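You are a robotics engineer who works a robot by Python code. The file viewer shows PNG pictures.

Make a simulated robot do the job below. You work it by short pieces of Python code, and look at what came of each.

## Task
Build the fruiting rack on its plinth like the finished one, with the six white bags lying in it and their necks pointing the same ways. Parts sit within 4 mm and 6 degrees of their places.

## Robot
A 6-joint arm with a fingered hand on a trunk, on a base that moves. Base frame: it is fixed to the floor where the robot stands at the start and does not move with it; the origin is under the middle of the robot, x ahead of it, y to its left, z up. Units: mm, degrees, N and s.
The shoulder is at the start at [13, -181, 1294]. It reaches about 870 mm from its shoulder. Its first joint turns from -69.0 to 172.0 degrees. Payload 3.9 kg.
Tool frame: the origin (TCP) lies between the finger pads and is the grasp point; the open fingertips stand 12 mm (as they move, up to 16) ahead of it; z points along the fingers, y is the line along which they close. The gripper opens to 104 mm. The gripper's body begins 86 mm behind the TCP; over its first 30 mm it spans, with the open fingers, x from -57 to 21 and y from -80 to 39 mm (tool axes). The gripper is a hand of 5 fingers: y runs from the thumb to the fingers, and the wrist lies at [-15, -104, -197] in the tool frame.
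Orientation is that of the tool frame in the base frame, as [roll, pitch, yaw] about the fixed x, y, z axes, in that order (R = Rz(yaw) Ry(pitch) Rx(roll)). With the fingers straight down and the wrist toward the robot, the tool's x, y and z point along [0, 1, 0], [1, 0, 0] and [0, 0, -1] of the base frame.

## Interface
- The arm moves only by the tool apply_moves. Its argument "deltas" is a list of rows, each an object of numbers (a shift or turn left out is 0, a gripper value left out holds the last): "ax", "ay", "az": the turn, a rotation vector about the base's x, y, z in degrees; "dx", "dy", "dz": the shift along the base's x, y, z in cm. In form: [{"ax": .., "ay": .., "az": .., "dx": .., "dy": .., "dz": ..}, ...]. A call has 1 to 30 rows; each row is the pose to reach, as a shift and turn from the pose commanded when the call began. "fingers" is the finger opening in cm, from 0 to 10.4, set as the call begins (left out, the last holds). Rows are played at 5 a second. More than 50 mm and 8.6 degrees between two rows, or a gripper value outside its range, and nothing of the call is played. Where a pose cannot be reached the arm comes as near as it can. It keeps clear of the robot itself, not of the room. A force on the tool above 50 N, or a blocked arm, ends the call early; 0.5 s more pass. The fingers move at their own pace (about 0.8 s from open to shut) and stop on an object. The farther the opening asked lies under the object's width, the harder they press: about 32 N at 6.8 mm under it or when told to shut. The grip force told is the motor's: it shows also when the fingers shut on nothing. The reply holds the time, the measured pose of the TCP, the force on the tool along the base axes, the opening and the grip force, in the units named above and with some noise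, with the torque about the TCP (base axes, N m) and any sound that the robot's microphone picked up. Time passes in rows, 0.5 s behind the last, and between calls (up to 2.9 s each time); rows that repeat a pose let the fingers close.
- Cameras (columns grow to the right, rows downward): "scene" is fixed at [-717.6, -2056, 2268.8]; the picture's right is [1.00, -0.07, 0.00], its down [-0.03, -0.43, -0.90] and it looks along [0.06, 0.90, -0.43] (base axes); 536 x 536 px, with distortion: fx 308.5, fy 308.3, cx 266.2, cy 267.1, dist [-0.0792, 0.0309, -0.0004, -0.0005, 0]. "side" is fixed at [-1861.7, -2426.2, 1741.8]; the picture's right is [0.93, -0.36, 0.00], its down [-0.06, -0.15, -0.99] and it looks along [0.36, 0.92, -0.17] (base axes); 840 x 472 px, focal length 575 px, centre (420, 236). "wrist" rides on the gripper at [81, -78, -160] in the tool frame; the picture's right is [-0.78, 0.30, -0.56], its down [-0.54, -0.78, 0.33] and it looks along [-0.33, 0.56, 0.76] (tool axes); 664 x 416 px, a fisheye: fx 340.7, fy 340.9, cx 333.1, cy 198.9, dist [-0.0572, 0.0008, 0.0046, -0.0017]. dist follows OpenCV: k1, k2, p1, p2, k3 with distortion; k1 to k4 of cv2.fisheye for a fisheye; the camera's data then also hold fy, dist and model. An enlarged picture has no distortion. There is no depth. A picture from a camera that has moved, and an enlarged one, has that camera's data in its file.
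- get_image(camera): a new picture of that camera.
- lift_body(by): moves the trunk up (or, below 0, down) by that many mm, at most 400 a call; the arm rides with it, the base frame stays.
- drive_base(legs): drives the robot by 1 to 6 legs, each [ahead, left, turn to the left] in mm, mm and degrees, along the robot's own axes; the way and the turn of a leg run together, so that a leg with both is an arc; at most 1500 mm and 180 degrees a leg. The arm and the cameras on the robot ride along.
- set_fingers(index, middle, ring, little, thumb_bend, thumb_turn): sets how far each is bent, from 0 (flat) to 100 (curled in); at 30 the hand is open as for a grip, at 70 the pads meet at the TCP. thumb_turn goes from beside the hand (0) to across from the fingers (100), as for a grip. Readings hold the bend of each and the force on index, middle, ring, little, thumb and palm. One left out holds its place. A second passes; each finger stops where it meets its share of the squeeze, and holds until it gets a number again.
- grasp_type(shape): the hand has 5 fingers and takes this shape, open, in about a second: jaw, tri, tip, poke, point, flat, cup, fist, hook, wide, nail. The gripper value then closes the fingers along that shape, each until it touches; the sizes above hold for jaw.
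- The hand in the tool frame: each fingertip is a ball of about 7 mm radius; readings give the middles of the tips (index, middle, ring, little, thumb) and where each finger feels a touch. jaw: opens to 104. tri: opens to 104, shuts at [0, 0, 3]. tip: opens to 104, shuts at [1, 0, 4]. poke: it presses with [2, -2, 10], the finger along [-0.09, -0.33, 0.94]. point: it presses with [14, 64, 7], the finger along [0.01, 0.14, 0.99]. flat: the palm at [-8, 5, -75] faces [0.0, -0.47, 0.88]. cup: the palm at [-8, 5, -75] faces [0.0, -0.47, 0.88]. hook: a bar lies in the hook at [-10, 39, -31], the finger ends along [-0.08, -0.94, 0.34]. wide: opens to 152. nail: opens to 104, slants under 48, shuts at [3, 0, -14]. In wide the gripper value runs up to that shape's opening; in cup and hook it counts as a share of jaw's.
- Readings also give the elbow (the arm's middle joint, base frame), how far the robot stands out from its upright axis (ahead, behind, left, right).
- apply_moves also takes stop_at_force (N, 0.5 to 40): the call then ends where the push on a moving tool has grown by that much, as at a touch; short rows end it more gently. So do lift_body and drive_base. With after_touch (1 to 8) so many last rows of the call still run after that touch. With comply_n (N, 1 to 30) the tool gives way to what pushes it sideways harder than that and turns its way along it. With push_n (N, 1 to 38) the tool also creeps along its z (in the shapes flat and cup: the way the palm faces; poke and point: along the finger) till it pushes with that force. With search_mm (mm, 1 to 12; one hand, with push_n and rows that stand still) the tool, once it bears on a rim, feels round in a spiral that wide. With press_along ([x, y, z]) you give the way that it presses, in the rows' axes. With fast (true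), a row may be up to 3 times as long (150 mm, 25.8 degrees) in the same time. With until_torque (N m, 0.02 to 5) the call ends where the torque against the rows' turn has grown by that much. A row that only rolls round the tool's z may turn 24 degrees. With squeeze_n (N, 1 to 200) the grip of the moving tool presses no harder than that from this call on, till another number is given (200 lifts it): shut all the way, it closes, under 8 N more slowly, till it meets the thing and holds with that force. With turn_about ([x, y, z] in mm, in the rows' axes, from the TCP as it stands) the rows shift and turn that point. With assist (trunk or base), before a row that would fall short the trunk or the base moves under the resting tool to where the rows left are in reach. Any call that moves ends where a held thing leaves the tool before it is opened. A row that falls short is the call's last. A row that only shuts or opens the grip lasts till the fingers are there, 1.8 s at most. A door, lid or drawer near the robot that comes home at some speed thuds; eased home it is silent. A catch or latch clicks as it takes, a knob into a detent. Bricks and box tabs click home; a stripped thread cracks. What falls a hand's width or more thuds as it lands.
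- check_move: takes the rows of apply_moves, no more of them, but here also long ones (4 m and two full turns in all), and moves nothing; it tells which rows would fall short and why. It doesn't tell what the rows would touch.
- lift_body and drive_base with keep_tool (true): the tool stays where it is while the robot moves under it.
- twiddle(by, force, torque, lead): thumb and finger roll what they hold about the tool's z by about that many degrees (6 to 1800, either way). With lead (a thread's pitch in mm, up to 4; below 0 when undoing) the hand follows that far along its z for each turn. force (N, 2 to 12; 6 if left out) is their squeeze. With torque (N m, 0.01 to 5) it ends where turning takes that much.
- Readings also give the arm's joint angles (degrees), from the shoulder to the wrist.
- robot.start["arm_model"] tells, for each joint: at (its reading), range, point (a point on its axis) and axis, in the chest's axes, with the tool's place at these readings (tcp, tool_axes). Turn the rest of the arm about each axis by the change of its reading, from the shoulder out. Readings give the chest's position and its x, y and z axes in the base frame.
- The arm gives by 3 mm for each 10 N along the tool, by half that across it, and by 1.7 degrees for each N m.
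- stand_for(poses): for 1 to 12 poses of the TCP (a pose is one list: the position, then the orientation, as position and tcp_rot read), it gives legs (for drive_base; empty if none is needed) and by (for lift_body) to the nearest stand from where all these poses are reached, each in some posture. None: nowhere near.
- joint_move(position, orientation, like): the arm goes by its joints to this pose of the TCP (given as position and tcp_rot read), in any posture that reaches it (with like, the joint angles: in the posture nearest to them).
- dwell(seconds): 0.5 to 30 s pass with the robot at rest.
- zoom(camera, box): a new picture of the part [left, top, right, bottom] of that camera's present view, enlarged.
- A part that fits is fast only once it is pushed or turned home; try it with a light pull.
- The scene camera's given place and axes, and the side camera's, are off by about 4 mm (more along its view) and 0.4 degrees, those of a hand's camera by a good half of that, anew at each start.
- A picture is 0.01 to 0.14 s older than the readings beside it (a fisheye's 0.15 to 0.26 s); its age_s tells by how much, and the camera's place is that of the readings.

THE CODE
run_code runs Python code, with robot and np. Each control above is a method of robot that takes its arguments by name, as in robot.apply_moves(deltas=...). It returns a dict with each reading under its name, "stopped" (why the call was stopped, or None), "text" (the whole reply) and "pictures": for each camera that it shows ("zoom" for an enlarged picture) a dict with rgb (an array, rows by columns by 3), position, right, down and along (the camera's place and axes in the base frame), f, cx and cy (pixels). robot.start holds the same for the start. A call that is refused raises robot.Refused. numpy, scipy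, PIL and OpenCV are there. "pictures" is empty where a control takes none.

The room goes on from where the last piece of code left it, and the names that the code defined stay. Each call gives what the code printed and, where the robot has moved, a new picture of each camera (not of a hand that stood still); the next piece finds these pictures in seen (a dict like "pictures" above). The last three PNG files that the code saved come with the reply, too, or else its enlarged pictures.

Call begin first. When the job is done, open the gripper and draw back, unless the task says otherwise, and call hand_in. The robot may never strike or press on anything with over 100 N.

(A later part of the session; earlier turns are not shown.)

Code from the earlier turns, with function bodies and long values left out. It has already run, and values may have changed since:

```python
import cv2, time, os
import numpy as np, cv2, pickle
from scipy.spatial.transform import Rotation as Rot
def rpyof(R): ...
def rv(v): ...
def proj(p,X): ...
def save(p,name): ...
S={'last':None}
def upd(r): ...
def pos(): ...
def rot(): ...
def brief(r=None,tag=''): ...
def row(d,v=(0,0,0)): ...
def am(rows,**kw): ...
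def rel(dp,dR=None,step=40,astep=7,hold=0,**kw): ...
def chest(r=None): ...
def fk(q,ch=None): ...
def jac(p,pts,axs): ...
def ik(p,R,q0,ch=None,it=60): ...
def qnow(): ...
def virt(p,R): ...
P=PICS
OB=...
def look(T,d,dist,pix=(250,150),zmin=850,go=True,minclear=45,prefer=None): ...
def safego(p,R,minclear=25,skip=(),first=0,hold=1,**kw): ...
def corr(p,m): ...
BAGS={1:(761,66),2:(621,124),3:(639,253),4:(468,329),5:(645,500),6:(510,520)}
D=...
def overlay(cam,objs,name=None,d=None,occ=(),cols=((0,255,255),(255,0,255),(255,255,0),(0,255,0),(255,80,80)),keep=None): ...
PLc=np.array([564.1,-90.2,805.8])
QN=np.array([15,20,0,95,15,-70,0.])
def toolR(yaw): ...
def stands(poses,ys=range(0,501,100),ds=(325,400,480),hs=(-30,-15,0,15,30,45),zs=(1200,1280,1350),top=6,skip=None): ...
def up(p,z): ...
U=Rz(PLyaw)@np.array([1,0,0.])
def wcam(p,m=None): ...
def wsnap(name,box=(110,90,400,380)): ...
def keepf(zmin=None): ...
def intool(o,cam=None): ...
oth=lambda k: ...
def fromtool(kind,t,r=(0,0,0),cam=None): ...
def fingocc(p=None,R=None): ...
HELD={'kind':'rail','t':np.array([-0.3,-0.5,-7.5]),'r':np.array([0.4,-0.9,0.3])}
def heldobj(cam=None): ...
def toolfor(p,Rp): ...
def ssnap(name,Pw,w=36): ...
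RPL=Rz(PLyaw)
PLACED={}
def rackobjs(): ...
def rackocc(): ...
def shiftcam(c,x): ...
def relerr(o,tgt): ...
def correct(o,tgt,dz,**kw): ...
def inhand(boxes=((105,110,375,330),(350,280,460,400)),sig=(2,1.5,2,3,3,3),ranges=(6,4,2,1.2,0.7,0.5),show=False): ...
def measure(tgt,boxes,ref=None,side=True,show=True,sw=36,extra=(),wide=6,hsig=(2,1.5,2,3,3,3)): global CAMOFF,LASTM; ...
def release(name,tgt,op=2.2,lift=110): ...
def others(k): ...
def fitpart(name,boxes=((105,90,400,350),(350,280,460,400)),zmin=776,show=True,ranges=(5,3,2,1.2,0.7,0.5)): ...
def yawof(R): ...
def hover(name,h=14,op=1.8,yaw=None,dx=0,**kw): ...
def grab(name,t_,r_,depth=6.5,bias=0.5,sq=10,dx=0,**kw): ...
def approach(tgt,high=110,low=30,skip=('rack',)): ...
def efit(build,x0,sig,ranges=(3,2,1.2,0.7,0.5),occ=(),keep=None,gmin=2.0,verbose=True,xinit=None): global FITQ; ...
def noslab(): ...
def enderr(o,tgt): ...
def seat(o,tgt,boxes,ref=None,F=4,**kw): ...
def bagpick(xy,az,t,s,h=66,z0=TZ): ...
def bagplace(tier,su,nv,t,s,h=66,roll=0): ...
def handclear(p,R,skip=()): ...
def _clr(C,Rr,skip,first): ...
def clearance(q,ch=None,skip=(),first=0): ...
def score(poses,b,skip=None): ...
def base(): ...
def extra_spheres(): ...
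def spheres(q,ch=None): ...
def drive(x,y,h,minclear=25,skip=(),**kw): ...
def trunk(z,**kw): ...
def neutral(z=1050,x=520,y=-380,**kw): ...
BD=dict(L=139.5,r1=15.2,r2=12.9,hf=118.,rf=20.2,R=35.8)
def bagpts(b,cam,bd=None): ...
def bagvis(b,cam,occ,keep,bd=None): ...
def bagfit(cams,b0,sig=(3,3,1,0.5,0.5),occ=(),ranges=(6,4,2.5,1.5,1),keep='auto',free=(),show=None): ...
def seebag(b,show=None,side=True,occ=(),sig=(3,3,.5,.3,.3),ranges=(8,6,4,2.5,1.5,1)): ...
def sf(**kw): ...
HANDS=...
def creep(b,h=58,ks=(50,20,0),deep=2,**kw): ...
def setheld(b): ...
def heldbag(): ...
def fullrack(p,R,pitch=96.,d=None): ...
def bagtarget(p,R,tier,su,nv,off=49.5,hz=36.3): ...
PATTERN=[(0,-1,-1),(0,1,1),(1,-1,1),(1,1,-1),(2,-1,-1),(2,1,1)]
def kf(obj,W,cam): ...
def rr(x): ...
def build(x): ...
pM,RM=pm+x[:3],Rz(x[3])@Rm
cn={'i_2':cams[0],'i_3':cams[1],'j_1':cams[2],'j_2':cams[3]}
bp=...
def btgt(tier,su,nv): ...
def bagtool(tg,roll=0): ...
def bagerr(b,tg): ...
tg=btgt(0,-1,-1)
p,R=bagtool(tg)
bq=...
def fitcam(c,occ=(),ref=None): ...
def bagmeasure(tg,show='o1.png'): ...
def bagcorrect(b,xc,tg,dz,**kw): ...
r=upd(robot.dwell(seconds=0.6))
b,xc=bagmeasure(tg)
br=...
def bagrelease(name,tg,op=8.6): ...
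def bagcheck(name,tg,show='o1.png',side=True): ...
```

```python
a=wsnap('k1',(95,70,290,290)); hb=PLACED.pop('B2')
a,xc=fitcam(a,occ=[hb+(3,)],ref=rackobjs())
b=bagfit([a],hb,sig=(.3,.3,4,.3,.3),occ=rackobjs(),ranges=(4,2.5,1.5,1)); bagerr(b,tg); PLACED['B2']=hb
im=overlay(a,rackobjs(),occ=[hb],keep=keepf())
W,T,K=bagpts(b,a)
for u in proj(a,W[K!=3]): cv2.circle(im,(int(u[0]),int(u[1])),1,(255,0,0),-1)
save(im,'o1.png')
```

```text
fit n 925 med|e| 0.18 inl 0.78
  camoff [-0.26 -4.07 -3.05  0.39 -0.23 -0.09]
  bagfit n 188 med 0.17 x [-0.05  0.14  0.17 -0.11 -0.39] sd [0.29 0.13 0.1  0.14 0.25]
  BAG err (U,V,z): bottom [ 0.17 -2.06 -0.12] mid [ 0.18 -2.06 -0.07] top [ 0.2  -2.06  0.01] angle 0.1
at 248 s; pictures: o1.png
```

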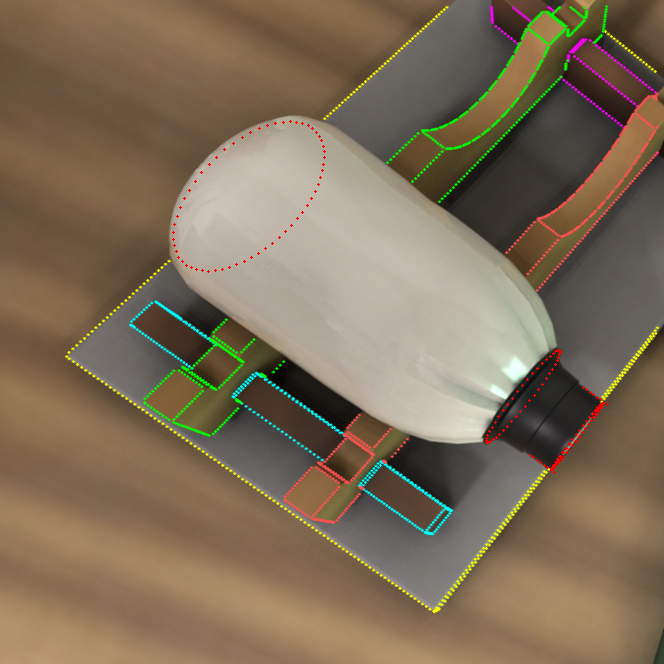

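```python
OB['rackB']=(list(tg[1]+tg[2][:,2]*50),-20,[36,50,37]); OB['rackN']=(list(tg[1]+tg[2][:,2]*118),-20,[21,20,21])
t0=time.time()
for t in (20,30,40):
    for az in (0,15,30,45,60,75):
        p,R=bagpick(BAGS[1],az,t,1,h=66)
        c=min(handclear(p-R[:,2]*k,R,skip=('bag1',)) for k in(0,40,80))
        if c[0]<12: print(t,az,c); continue
        print(t,az,c,stands([(p,R),(p-R[:,2]*90,R),(up(p,120),R)],ys=range(200,701,100),ds=(322,400),hs=(-30,-15,0,15,30),zs=(1150,1250,1350),top=3,skip=('bag1',)))
print(time.time()-t0)
```

```text
20 0 (13.0, 'model', 0) [(np.float64(14.5), 107, 600, 0, 1150), (np.float64(9.0), -6, 400, 15, 1150), (8.0, 90, 500, 0, 1150)]
20 15 (7.0, 'rackB', 10)
20 30 (-16.0, 'rackB', 12)
20 45 (-39.0, 'rackB', 13)
20 60 (-44.0, 'rackB', 13)
20 75 (0.0, 'rackR', 12)
30 0 (13.0, 'model', 0) [(21.3, 11, 500, 15, 1150), (21.3, -6, 400, 15, 1150), (21.3, -24, 300, 30, 1150)]
30 15 (17.0, 'model', 0) [(np.float64(26.7), -6, 400, 15, 1150), (np.float64(26.2), -24, 300, 30, 1150), (np.float64(25.4), 107, 600, 0, 1150)]
30 30 (13.0, 'rackB', 11) [(9.3, 107, 600, 0, 1150), (9.3, 90, 500, 0, 1250), (9.3, 90, 500, 0, 1150)]
30 45 (-4.0, 'rackB', 12)
30 60 (-17.0, 'rackB', 13)
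30 75 (13.0, 'rackB', 13) [(8.7, 56, 300, 30, 1250), (8.0, 56, 300, 15, 1250), (5.3, 38, 200, 30, 1250)]
40 0 (-6.0, 'model', 14)
40 15 (17.0, 'model', 0) [(32.0, 11, 500, 15, 1150), (32.0, -6, 400, 15, 1150), (32.0, -24, 300, 30, 1150)]
40 30 (26.0, 'model', 0) [(np.float64(36.4), -6, 400, 15, 1150), (np.float64(34.0), 90, 500, 0, 1150), (np.float64(28.1), 73, 400, 15, 1250)]
40 45 (32.0, 'rackB', 12) [(21.3, 90, 500, 0, 1150), (21.3, 73, 400, 15, 1250), (21.3, 73, 400, 0, 1250)]
40 60 (15.0, 'rackB', 13) [(10.0, 90, 500, 15, 1150), (10.0, 90, 500, 0, 1150), (10.0, 73, 400, 15, 1250)]
40 75 (32.0, 'rackB', 13) [(19.3, 38, 200, 15, 1250), (np.float64(18.8), 56, 300, 15, 1250), (16.0, 73, 400, 15, 1150)]
18.691114902496338
at 248 s; pictures: none, as the robot has not moved
```

```python
def trunk(z,minclear=25,**kw):
    c,C=chest(); dz=z-c[2]; cl=min(clearance(qnow(),(c+[0,0,dz*s],C)) for s in np.linspace(0,1,5)); assert cl[0]>minclear,cl
    r=upd(robot.lift_body(by=float(dz),**kw)); brief(r); print('chest',r['chest position'],r['trunk travel left (down, up)']); return r
p,R=bagpick(BAGS[1],35,40,1,h=58); pp,Rp=bagplace(0,1,1,40,1,58)
for bb in [(85,480,0,1150),(85,480,5,1200),(75,430,10,1200),(75,430,10,1250),(40,430,10,1180)]:
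    print(bb,score([(p,R),(p-R[:,2]*90,R),(up(p,120),R)],bb,('bag1',)),score([(pp,Rp),(up(pp,140),Rp)],bb,()))
neutral(1080)
```

```text
(85, 480, 0, 1150) 27.333333333333332 27.37444049479717
(85, 480, 5, 1200) 27.333333333333332 29.602205508296933
(75, 430, 10, 1200) 27.333333333333332 22.81821253936745
(75, 430, 10, 1250) 24.26979466289167 28.667336502105755
(40, 430, 10, 1180) 27.333333333333332 25.316183244848332
path True [  36.84   36.52    0.    109.36   37.9  -103.56   11.62] 11 0.21 (67.0, 'rackB', 1)
 t 250.4 pos [ 485.1  -56.3 1079. ] rpy [179.9  -0.2  74.9] F [ 0.8 -0.1 -0.5] gap 88.3 gf 0.0
at 250 s; pictures: scene, wrist, side
```

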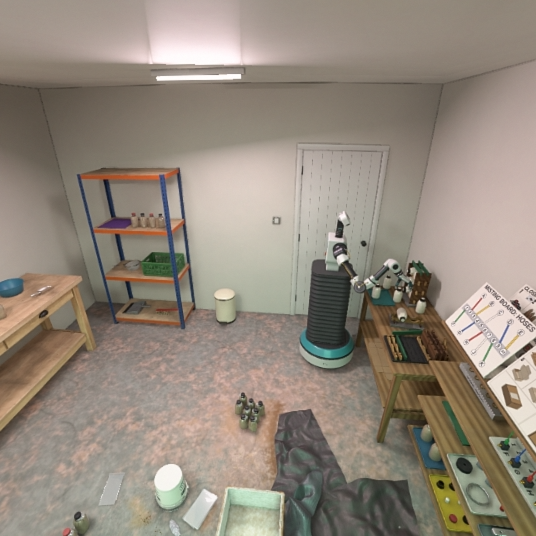

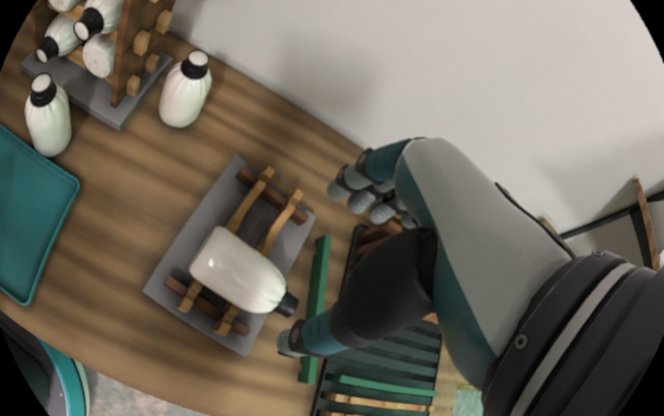

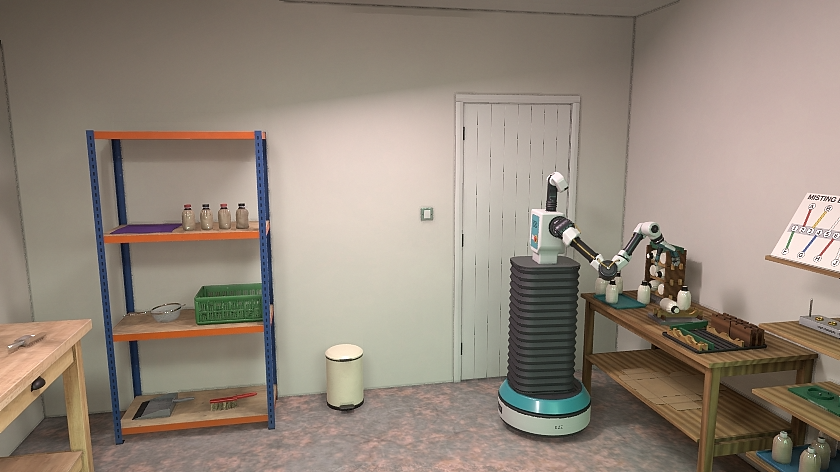

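```python
drive(80,470,5); trunk(1205)
safego(p-R[:,2]*140+[0,0,50],R,fingers=10.0,astep=6,step=30)
safego(p-R[:,2]*95,R,step=15,hold=2,minclear=12)
b1=seebag(('bag',np.r_[BAGS[1],762.],np.eye(3)),show='o1.png'); print(S['last']['fingertips'])
```

```text
drive ((-3.0, 'model', 5), 'turn first')
Traceback (most recent call last):
  File "code79", line 2, in <module>
    drive(80,470,5); trunk(1205)
    ~~~~~^^^^^^^^^^
AssertionError
at 250 s; pictures: none, as the robot has not moved
```

```python
neutral(1050,x=470,y=-510)
drive(80,470,5); trunk(1205)
safego(p-R[:,2]*140+[0,0,50],R,fingers=10.0,astep=6,step=30)
safego(p-R[:,2]*95,R,step=15,hold=2,minclear=12)
b1=seebag(('bag',np.r_[BAGS[1],762.],np.eye(3)),show='o1.png'); print(S['last']['fingertips'])
```

```text
path True [  7.02  80.91   0.   103.54  73.4  -61.31  15.07] 19 0.04 (167.0, 'rackB', 1)
 t 252.0 pos [ 400.5 -162.6 1051.7] rpy [179.9  -0.2  74.9] F [ 0.1 -1.4  0.1] gap 88.3 gf 0.1 
drive ((126.0, 'model', 7), 'turn first')
 t 254.4 pos [ 588.1    3.1 1052.3] rpy [180.    0.2  94.8] F [-1.  -0.1  0.4] gap 88.3 gf 0.1 
base [81.5, 470.5, 4.4]
 t 255.7 pos [591.3   3.  991.7] rpy [-178.6    0.1   94.8] F [ 0.3  0.8 -0.5] gap 88.3 gf 0.1 
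chest [66.2, 463.7, 1205.5] [-309.0, 148.0]
path False [  3.11  83.72   0.   103.54  74.06 -54.08  23.37] -1 0 (1000000000.0, None, None)
Traceback (most recent call last):
  File "code80", line 4, in <module>
    safego(p-R[:,2]*140+[0,0,50],R,fingers=10.0,astep=6,step=30)
    ~~~~~~^^^^^^^^^^^^^^^^^^^^^^^^^^^^^^^^^^^^^^^^^^^^^^^^^^^^^^
AssertionError: path not ok
at 256 s; pictures: scene, wrist, side
```

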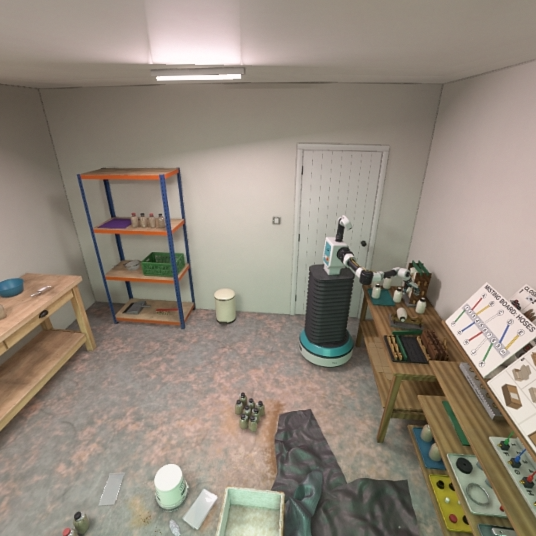

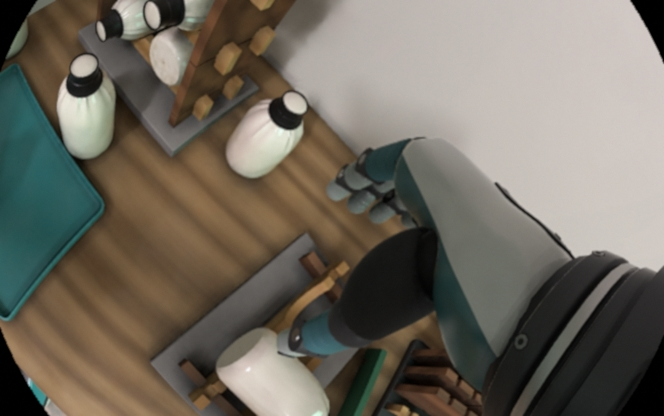

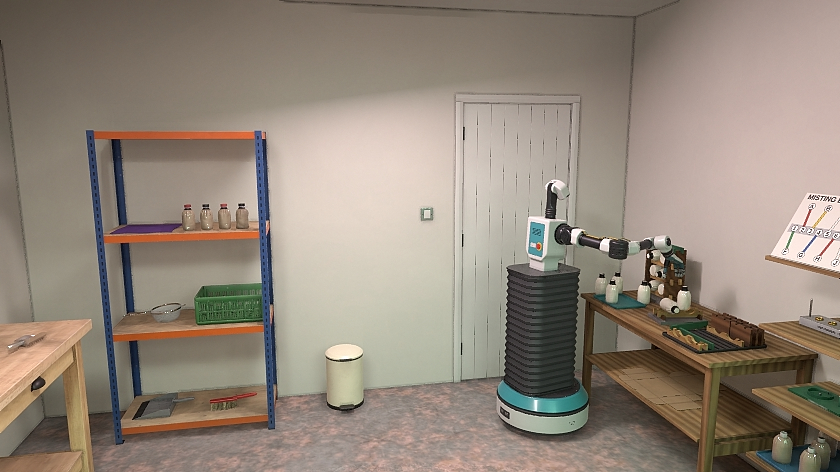

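```python
jg = r'''
def jplan(p,R,via=(),seed=None,skip=()):
    q,ok,sv=ik(p,R,QN if seed is None else seed); assert ok,'no ik'
    qs=[qnow()]+[np.array(v,float) for v in via]+[q]; Q=np.concatenate([a+(b-a)*np.linspace(0,1,41)[1:,None] for a,b in zip(qs[:-1],qs[1:])])
    cl=min(clearance(x,skip=skip) for x in Q[::2]); svs=[np.linalg.svd(jac(*[fk(x)[i] for i in(0,2,3)]),compute_uv=False)[-1] for x in Q[::4]]
    print('jplan',q,'clear',cl,'sv',np.round(svs,2)); return Q,cl
def jgo(p,R,via=(),seed=None,minclear=25,step=30,astep=5,skip=(),**kw):
    Q,cl=jplan(p,R,via,seed,skip); assert cl[0]>=minclear,cl
    F=[fk(x)[:2] for x in Q]; p0,Rs=fk(qnow())[:2]; way=[]; lp,lR=p0,Rs
    for i,(a,b) in enumerate(F):
        if i==len(F)-1 or np.linalg.norm(F[i+1][0]-lp)>step or np.linalg.norm(Rot.from_matrix(F[i+1][1]@lR.T).as_rotvec(degrees=True))>astep: way.append((a,b)); lp,lR=a,b
    for k in range(0,len(way),28):
        rows=[row(a-p0,Rot.from_matrix(b@Rs.T).as_rotvec(degrees=True)) for a,b in way[k:k+28]]
        t=robot.check_move(deltas=rows)['text']; assert 'every row is in reach' in t,t
        r=am(rows+[rows[-1]],**kw); brief(r); print(qnow()); p0,Rs=way[k:k+28][-1]
        if r['stopped']: return r
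    return r
'''
open('/workdir/jg.py','w').write(jg); exec(jg)
Q,cl=jplan(p-R[:,2]*140+[0,0,50],R)
for x in Q[::5]: print(fk(x)[0],rpyof(fk(x)[1]))
```

```text
jplan [  1.46  62.07   0.    99.02  31.55 -39.32  99.57] clear (100.0, 'rackB', 0) sv [0.01 0.02 0.04 0.05 0.07 0.09 0.11 0.13 0.14 0.16]
[592.46   7.65 994.09] [-179.25   -0.48   93.  ]
[605.55   5.23 988.15] [177.8   -5.29  84.69]
[618.13   3.08 982.9 ] [175.47 -10.84  76.96]
[630.     1.18 978.33] [173.84 -16.98  69.71]
[640.97  -0.43 974.38] [173.   -23.56  62.82]
[650.87  -1.69 970.96] [173.05 -30.44  56.06]
[659.58  -2.51 967.98] [174.17 -37.48  49.17]
[666.98  -2.78 965.28] [176.67 -44.52  41.73]
at 256 s; pictures: none, as the robot has not moved
```

```python
jgo(p-R[:,2]*140+[0,0,50],R,fingers=10.0)
safego(p-R[:,2]*95,R,step=15,hold=2,minclear=12)
b1=seebag(('bag',np.r_[BAGS[1],762.],np.eye(3)),show='o1.png'); print(S['last']['fingertips'])
```

```text
jplan [  1.46  62.07   0.    99.02  31.55 -39.32  99.57] clear (100.0, 'rackB', 0) sv [0.01 0.02 0.04 0.05 0.07 0.09 0.11 0.13 0.14 0.16]
 t 260.2 pos [673.   -8.5 958. ] rpy [-179.5  -50.3   34.6] F [-0.1 -0.1  0.7] gap 100.6 gf 0.1 
[  1.1  62.2   0.   98.9  31.4 -38.8  99.9]
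path True [ 11.79  42.62   0.    87.67  25.42 -39.46  83.04] 49 0.24 (36.0, 'rackB', 11)
 t 262.0 pos [699.7  18.  885.8] rpy [179.9 -50.   35.2] F [ 0.4 -0.5  1.3] gap 100.6 gf 0.2 
  bagfit n 196 med 0.39 x [ 5.55  5.79 -0.18 -0.29 -0.22] sd [0.36 0.18 0.35 0.15 0.22]
  bag [767.8   65.96 761.82] h60 in tool [  4.52  -0.5  104.92]
[[6.1, 53.3, 3.6], [-10.6, 56.8, 4.1], [-27.1, 58.6, 1.4], [-43.1, 56.2, -19.2], [0.0, -57.6, 1.9]]
at 262 s; pictures: scene, wrist, side, o1.png
```

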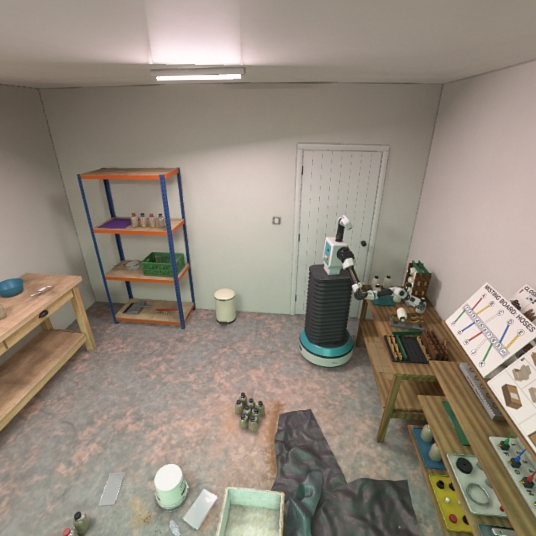

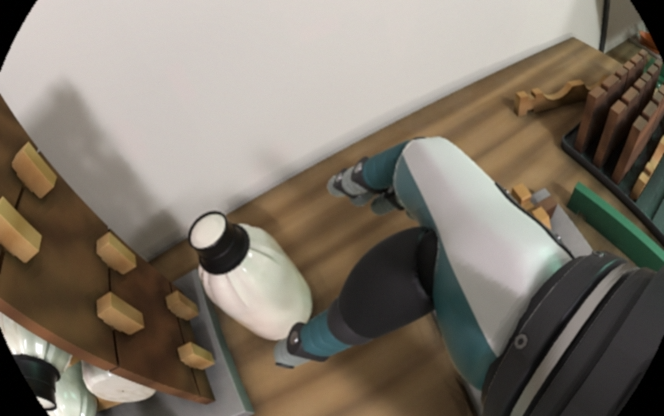

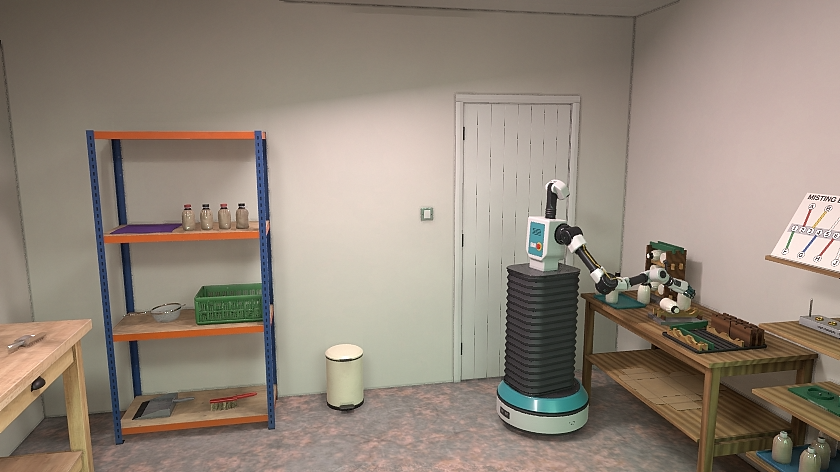

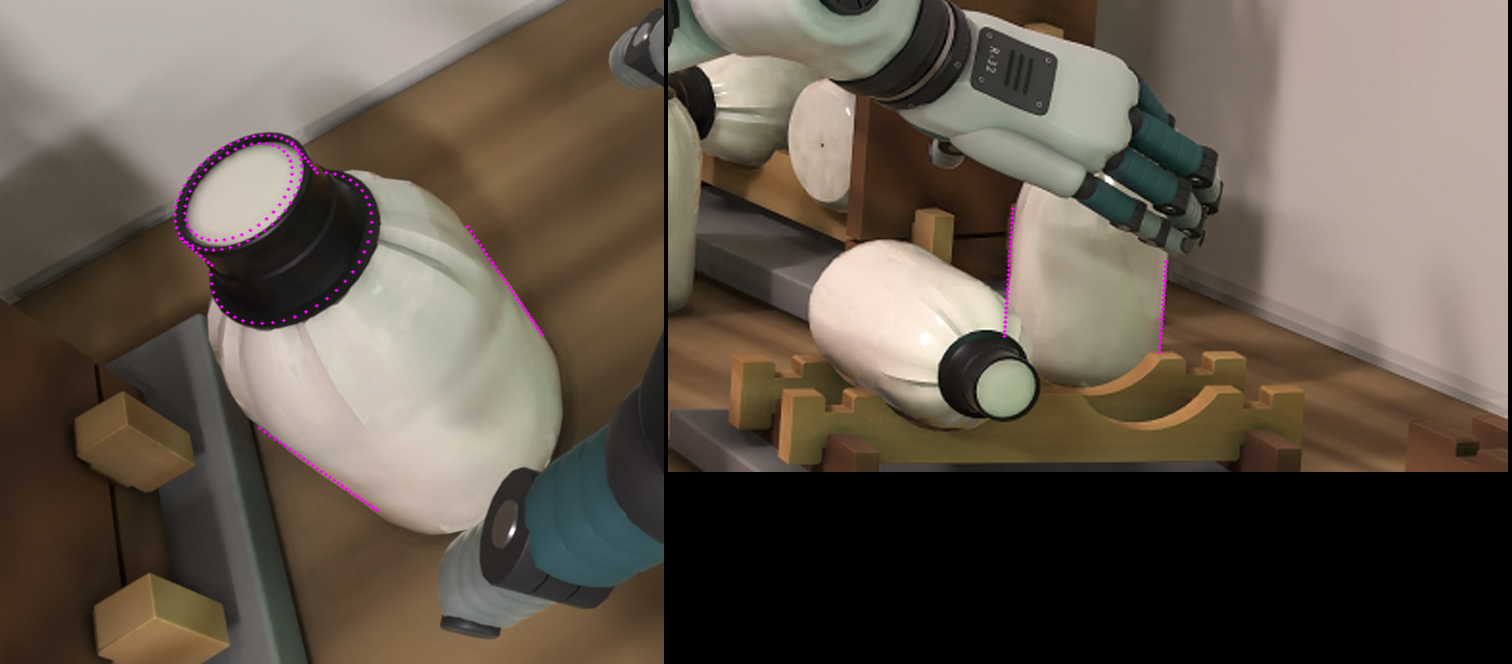

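```python
camsM=list(cn.values()); objsM=fullrack(pM,RM); mbM=[bagtarget(pM,RM,*t,off=48.6,hz=38.)+(2,) for t in PATTERN]
BD.update(r1=15.7,r2=13.2,rf=21.)
for i,t in enumerate(PATTERN):
    if t[2]>0: continue
    b=bagfit(camsM,mbM[i][:3],sig=(.5,.5,1,.3,.3),occ=objsM+[m for j,m in enumerate(mbM) if j!=i],keep=kf,ranges=(1.5,1,0.8),free=('r1','r2','hf','rf'),show='o2.png' if i==4 else None)
    print(t,'top',(b[1]+b[2][:,2]*136-pM)@RM)
a=wcam(P['k1'])
b=bagfit([a],('bag',np.r_[764,63,763.3],np.eye(3)),sig=(3,3,1,.2,.2),ranges=(4,2.5,1.5,1),free=('r1','r2','hf','rf'),show='o1.png'); print(b[1])
```

```text
bagfit n 584 med 0.38 x [ 0.19  0.06  0.11 -0.22 -0.45 -1.81  0.3  -0.28  0.05] sd [0.24 0.13 0.09 0.12 0.19 0.09 0.12 0.14 0.13]
(0, -1, -1) top [-48.33 -87.51  37.64]
  bagfit n 586 med 0.19 x [-0.53  0.22 -0.67  0.03 -0.06 -0.15  0.88  0.54  0.31] sd [0.23 0.11 0.11 0.1  0.19 0.08 0.1  0.15 0.1 ]
(1, 1, -1) top [ 47.82 -86.73 133.39]
  bagfit n 447 med 0.26 x [-0.05  0.17 -0.64  0.01  0.16 -0.34  0.92  0.77  0.16] sd [0.21 0.18 0.11 0.15 0.18 0.09 0.11 0.17 0.12]
(2, -1, -1) top [-48.15 -86.76 230.15]
  bagfit n 195 med 0.17 x [ 1.55  2.9   0.28  0.02  0.03 -0.56  1.64 -1.06  0.49] sd [0.71 0.18 0.65 0.12 0.19 0.14 0.17 0.34 0.19]
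[765.51  65.92 763.58]
at 262 s; pictures: o2.png, o1.png
```

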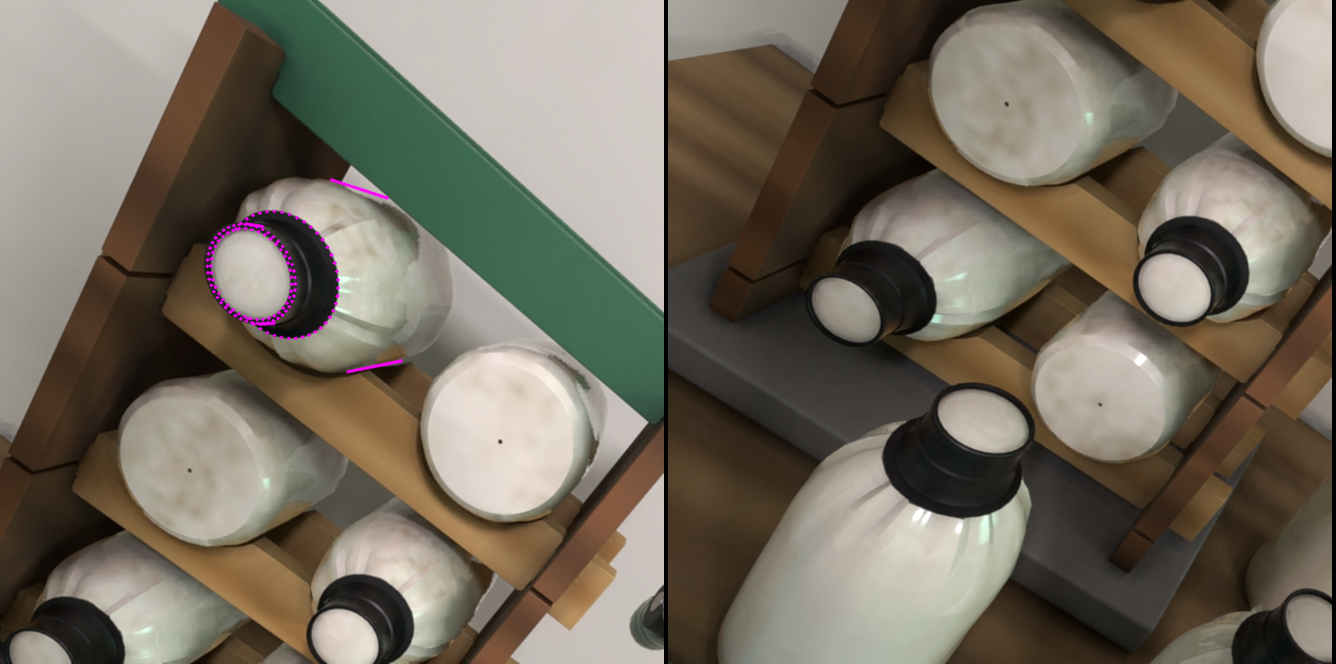

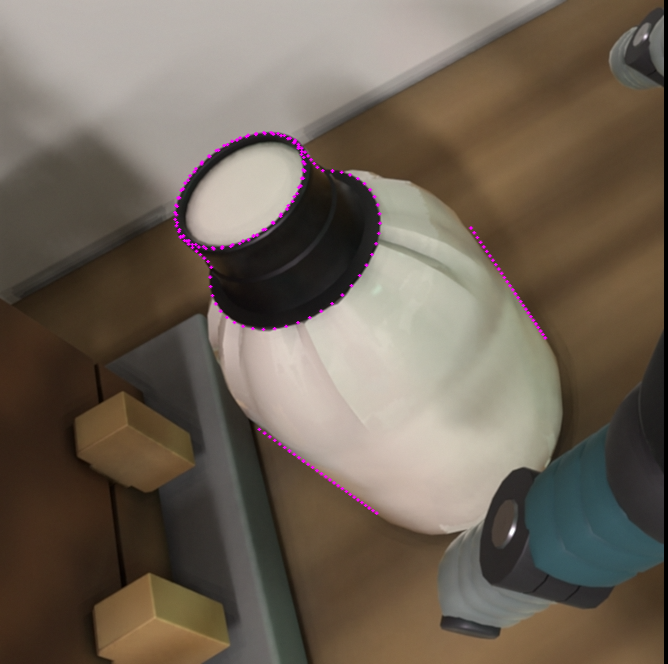

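```python
BD.update(r1=15.5,rf=21.3,hf=112.3)
_bagvis0=bagvis
def bagvis(b,cam,occ,keep,bd=None):
    ok=_bagvis0(b,cam,occ,keep,bd); W,T,K=bagpts(b,cam,bd); o=(cam['position']-b[1])@b[2]; L=(W-b[1])@b[2]
    c=(L[:,:2]@o[:2])/np.maximum(np.linalg.norm(L[:,:2],axis=1)*np.linalg.norm(o[:2]),1e-6)
    ok&=K!=1
    if o[2]>136: ok&=~((K==0)&(c>0.25))
    return ok
for i,t in enumerate(PATTERN):
    if t[2]>0: continue
    b=bagfit(camsM,mbM[i][:3],sig=(.5,.5,2,.3,.3),occ=objsM+[m for j,m in enumerate(mbM) if j!=i],keep=kf,ranges=(2,1.5,1,0.8))
    print(t,'top',(b[1]+b[2][:,2]*136-pM)@RM)
b1=bagfit([a],('bag',np.r_[764,63,763.3],np.eye(3)),sig=(3,3,1,.2,.2),ranges=(4,2.5,1.5,1)); print(b1[1])
b1=creep(b1,h=57,ks=(55,25,0),deep=0,side=False)
```

```text
bagfit n 373 med 0.32 x [-0.72  0.36 -0.35 -0.08 -0.34] sd [0.26 0.14 0.12 0.13 0.21]
(0, -1, -1) top [-48.46 -87.05  36.87]
  bagfit n 409 med 0.20 x [-0.46  0.2  -0.54 -0.04 -0.51] sd [0.24 0.11 0.13 0.11 0.21]
(1, 1, -1) top [ 47.75 -86.85 132.92]
  bagfit n 297 med 0.34 x [ 0.02  0.37 -0.35 -0.3  -0.32] sd [0.22 0.18 0.14 0.17 0.2 ]
(2, -1, -1) top [-48.73 -87.04 229.63]
  bagfit n 133 med 0.14 x [ 0.89  2.77  0.18  0.03 -0.05] sd [0.54 0.16 0.51 0.13 0.19]
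[764.95  65.81 763.48]
 t 264.6 pos [728.9  38.1 856.2] rpy [-179.9  -49.9   34.9] F [ 0.3  0.4 -0.1] gap 100.6 gf 0.0 
  bagfit n 130 med 0.10 x [-0.45 -1.48 -0.49  0.09 -0.32] sd [0.47 0.16 0.36 0.16 0.38]
  bag [764.87  64.43 762.99] h60 in tool [ 3.05 -1.04 55.19]
 t 266.4 pos [747.3  52.8 838.7] rpy [179.9 -49.9  35. ] F [-0.1 -0.3 -0.3] gap 100.6 gf 0.1 
  bagfit n 114 med 0.09 x [ 1.21  0.14 -0.12 -0.13 -0.07] sd [0.53 0.2  0.34 0.2  0.42]
  bag [766.17  64.42 762.87] h60 in tool [ 1.9   0.98 26.83]
 t 268.7 pos [764.7  63.4 822.6] rpy [179.8 -49.9  35.2] F [0.3 0.  0.7] gap 100.6 gf 0.0 
  bagfit n 92 med 0.14 x [ 0.29  0.83  0.4   0.01 -0.06] sd [0.59 0.24 0.34 0.25 0.45]
  bag [766.52  65.26 763.28] h60 in tool [ 1.9  -0.78  1.2 ]
at 269 s; pictures: scene, wrist, side, o1.png
```

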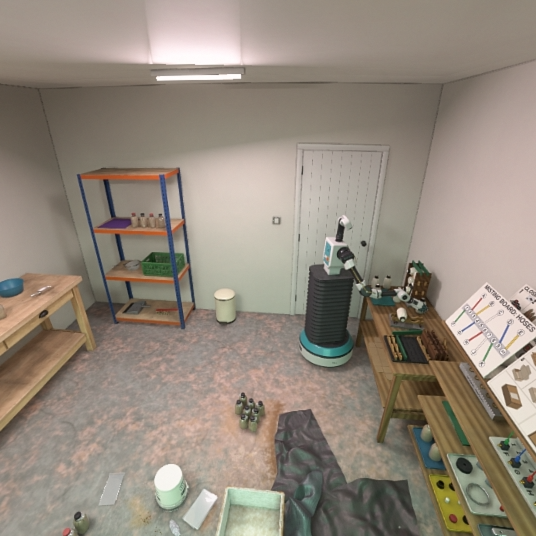

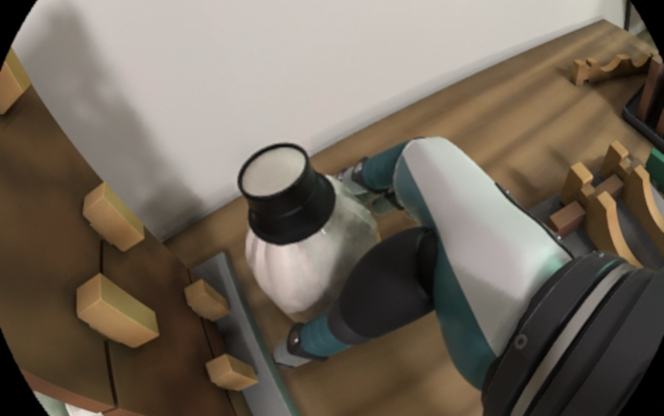

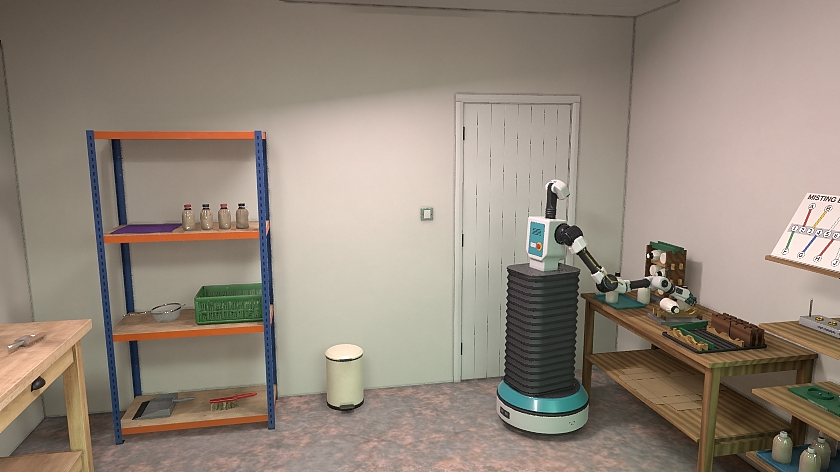

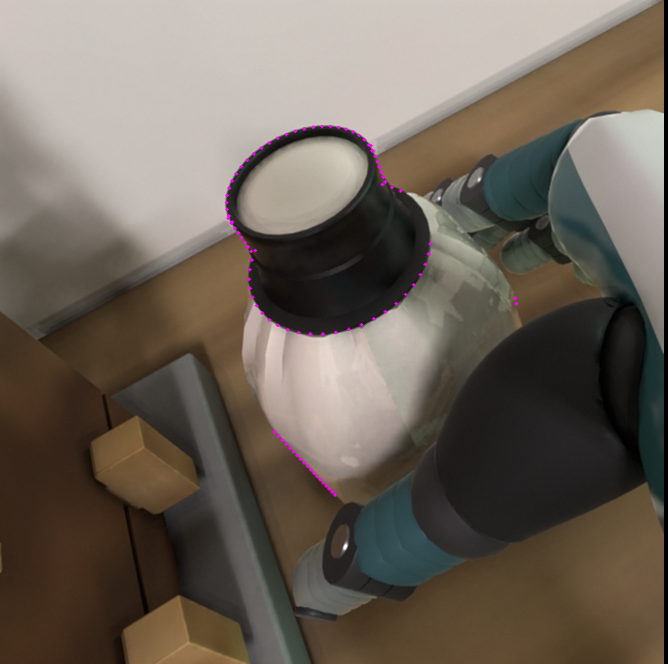

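```python
def btgt(tier,su,nv): return bagtarget(PLc,RPL,tier,su,nv,off=49.0,hz=37.7)
def baggrip(b,op=6.3,side=False):
    r=am([row([0,0,0])]*3,fingers=8.8,squeeze_n=15)
    r=am([row([0,0,0])]*7,fingers=op); brief(r); print(r['finger forces'],r['fingertips'])
    b=seebag(b,sig=(2,2,1,2,2),side=side); setheld(b)
    r=rel([0,0,20],step=4,hold=4); brief(r); print(r['mean force'],r['torque'],r['finger forces'])
    b=seebag(heldbag(),show='o1.png',sig=(2,2,1.5,3,3),side=side); setheld(b); return b
b1=baggrip(b1)
```

```text
t 273.2 pos [764.8  63.6 822.2] rpy [179.9 -49.9  35. ] F [-0.1  0.2  0.1] gap 68.8 gf 14.8 
   > touch: [[5.0, 35.0, 3.9], [-10.0, 34.8, 5.5], [-24.0, 31.1, 3.5], -, [0.6, -37.4, 4.0]]
[7.3, 4.5, 1.7, 0.0, 13.1, 0.0] [[6.5, 38.6, 3.4], [-11.1, 39.2, 5.0], [-27.0, 36.3, 1.2], [-42.8, 37.1, -12.0], [0.2, -42.1, 4.3]]
  bagfit n 92 med 0.09 x [-0.07  0.78  0.07  0.09 -0.24] sd [0.98 0.3  0.4  0.31 0.9 ]
  bag [766.73  66.15 763.35] h60 in tool [ 2.39 -1.35  1.06]
  held bottom [-43.06  -1.05  40.23] axis [ 0.76 -0.01 -0.65] h at TCP 58.9
 t 275.1 pos [763.5  63.3 841.7] rpy [-180.   -49.9   34.9] F [-0.3  0.4 -2.8] gap 66.6 gf 14.8 
   > touch: [[5.6, 34.1, 3.7], [-10.5, 34.9, 4.5], [-25.2, 31.1, 3.0], -, [-0.2, -36.9, 4.6]]
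[-0.03, 0.25, -2.82] [0.0, 0.03, -0.01] [6.2, 4.5, 1.7, 0.0, 12.1, 0.0]
  bagfit n 90 med 0.10 x [-0.49 -0.34 -0.44  0.61 -1.08] sd [1.12 0.29 0.44 0.3  1.02]
  bag [766.15  66.26 782.43] h60 in tool [ 1.75 -1.33  1.  ]
  held bottom [-42.84  -0.91  41.14] axis [ 0.74 -0.01 -0.67] h at TCP 59.4
at 275 s; pictures: scene, wrist, side, o1.png
```

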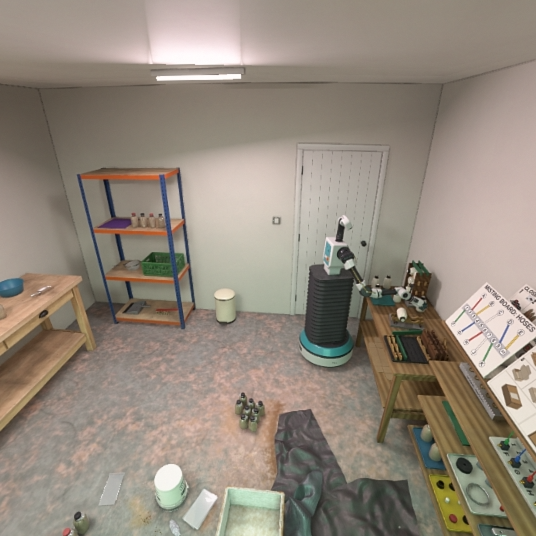

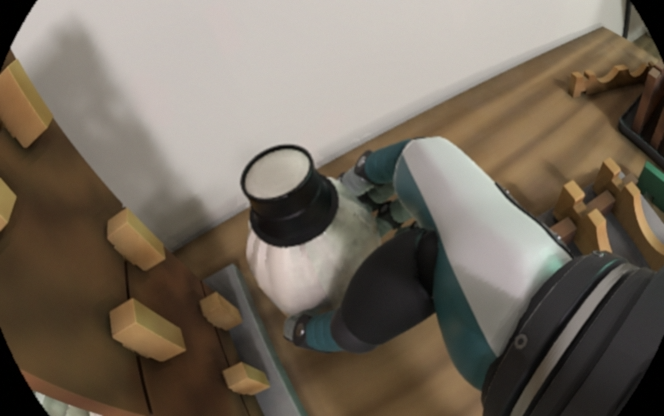

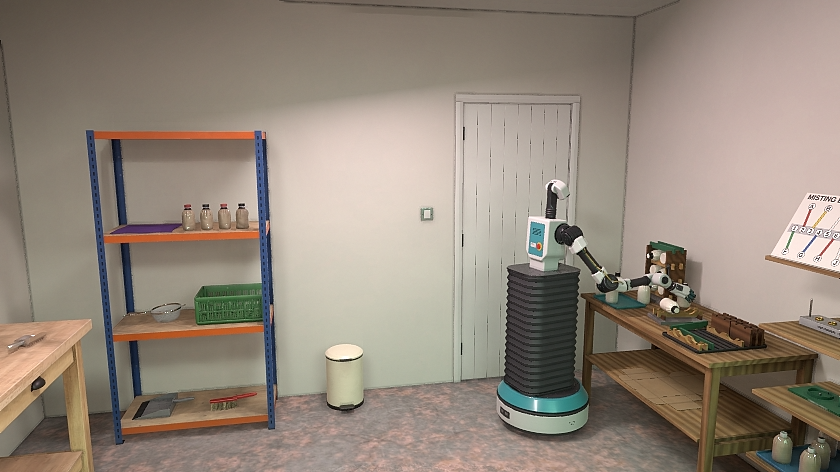

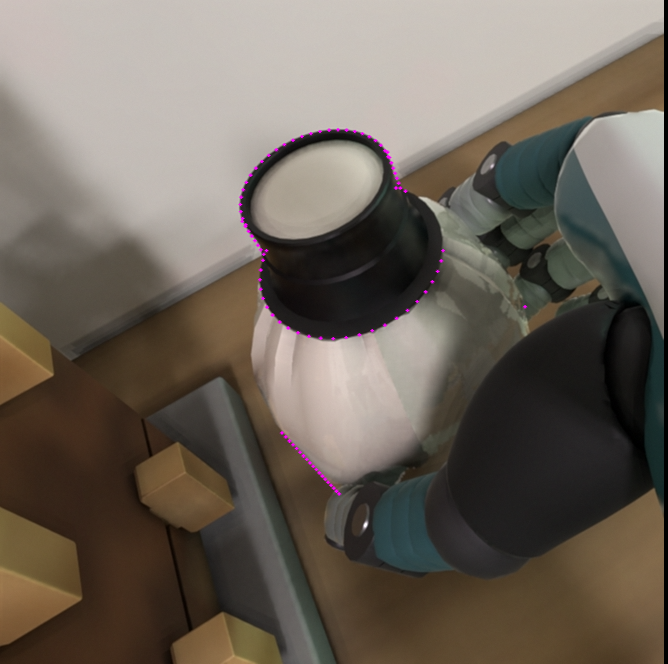

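```python
OB.pop('bag1')
tg=btgt(0,1,1); p,R=bagtool(tg); print(p,rpyof(R))
safego(pos()+[-25,-25,70],rot(),step=15,skip=('table',),minclear=10)
safego([660,-30,1000],rot(),step=20)
jgo(up(p,150),R,step=25,astep=4)
safego(up(p,50),R,step=15,hold=2,minclear=5)
b,xc=bagmeasure(tg)
```

```text
[614.   -97.31 845.41] [180.    41.99  69.63]
path True [ 21.65  37.26   0.    85.06  23.19 -46.48  78.18] 55 0.32 (38.0, 'model', 0)
 t 276.8 pos [739.9  39.4 912.8] rpy [-180.   -49.9   34.9] F [-0.2 -0.3 -2.2] gap 66.3 gf 15.2 
   > touch: [[5.2, 34.2, 3.9], [-10.8, 34.8, 4.9], [-25.2, 30.7, 2.7], -, [0.1, -36.6, 3.9]]
path False [-13.85  83.01   0.   100.59  38.8  -26.68 115.19] -1 0 (72.0, 'model', 0)
Traceback (most recent call last):
  File "code86", line 5, in <module>
    safego([660,-30,1000],rot(),step=20)
    ~~~~~~^^^^^^^^^^^^^^^^^^^^^^^^^^^^^^
AssertionError: path not ok
at 277 s; pictures: scene, wrist, side
```

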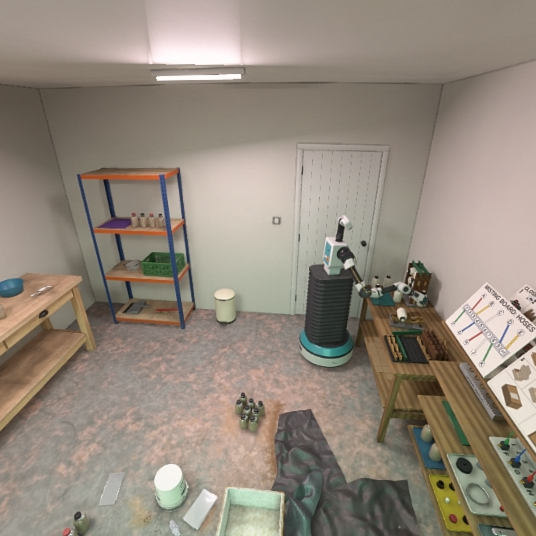

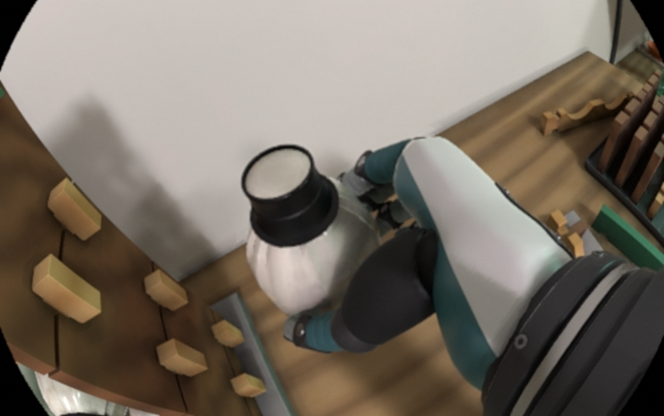

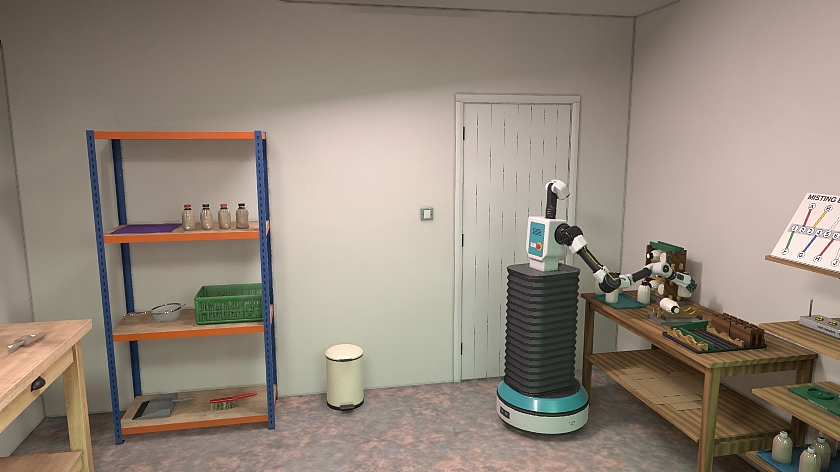

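```python
Q,cl=jplan(up(p,140),R)
for x in Q[::5]: print(fk(x)[0],rpyof(fk(x)[1]),clearance(x))
if cl[0]>30:
    jgo(up(p,140),R,step=25,astep=4)
    safego(up(p,50),R,step=15,hold=2,minclear=5)
    b,xc=bagmeasure(tg)
```

```text
jplan [ 33.06  37.48   0.    85.81 -10.08 -86.77  -2.59] clear (48.0, 'rackR', 30) sv [0.35 0.37 0.38 0.38 0.37 0.36 0.35 0.34 0.33 0.33]
[737.97  40.63 913.76] [177.4  -47.54  37.6 ] (51.0, 'model', 0)
[729.46  24.71 912.77] [170.04 -35.75  45.48] (65.0, 'model', 14)
[718.59   6.63 914.48] [166.22 -23.46  50.24] (57.0, 'model', 14)
[705.39 -12.78 919.26] [164.59 -11.11  53.42] (52.0, 'rackS', 30)
[689.91 -32.66 927.3 ] [164.57   1.07  55.89] (48.0, 'rackR', 30)
[672.32 -52.08 938.61] [166.    12.87  58.25] (57.0, 'rackR', 30)
[652.83 -70.22 952.99] [169.03  24.1   61.08] (60.0, 'rackB', 0)
[631.76 -86.32 970.09] [174.06  34.51  65.04] (70.0, 'rackB', 30)
jplan [ 33.06  37.48   0.    85.81 -10.08 -86.77  -2.59] clear (48.0, 'rackR', 30) sv [0.35 0.37 0.38 0.38 0.37 0.36 0.35 0.34 0.33 0.33]
 t 282.7 pos [664.4 -63.8 941.7] rpy [167.3  17.1  59.2] F [ 0.4 -0.7 -2.9] gap 67.1 gf 15.0 
   > touch: [[6.0, 34.7, 3.7], [-9.5, 33.8, 5.1], [-25.1, 30.3, 3.2], -, [-0.5, -36.8, 4.2]]
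[ 29.8  37.1   0.   85.7  -0.6 -75.1  21.7]
 t 286.3 pos [ 613.4 -100.9  983.5] rpy [-179.7   41.6   69.6] F [ 0.8 -0.4 -2.4] gap 65.4 gf 13.7 
   > touch: [[6.3, 35.1, 3.9], [-10.2, 33.9, 5.0], [-25.9, 30.6, 2.9], -, [1.2, -37.6, 4.4]]
[ 33.1  37.4   0.   85.9 -10.1 -87.   -2.4]
path True [ 25.52  34.28   0.    79.79 -13.82 -75.87   4.69] 32 0.33 (5.0, 'rackB', 0)
 t 288.1 pos [614.  -99.  894.9] rpy [-179.9   42.1   69.5] F [ 0.4  0.1 -3. ] gap 65.4 gf 11.5 
   > touch: [[5.5, 34.3, 3.2], [-9.8, 34.7, 5.7], [-25.2, 30.3, 2.7], -, [0.3, -37.6, 4.8]]
  fit n 403 med|e| 0.15 inl 0.95
  camoff [-0.02 -3.06 -0.08 -0.22 -0.03 -0.09]
  bagfit n 205 med 0.20 x [ 0.92  0.48  0.48  1.98 -3.88] sd [0.16 0.13 0.22 0.14 0.18]
  held bottom [-38.33  -0.1   45.14] axis [ 0.69 -0.02 -0.72] h at TCP 59.1
  BAG err (U,V,z): bottom [ 2.12 -3.84 43.73] mid [ 1.86 -3.97 47.22] top [ 1.39 -4.18 53.23] angle 4.0
at 288 s; pictures: scene, wrist, side, o1.png
```

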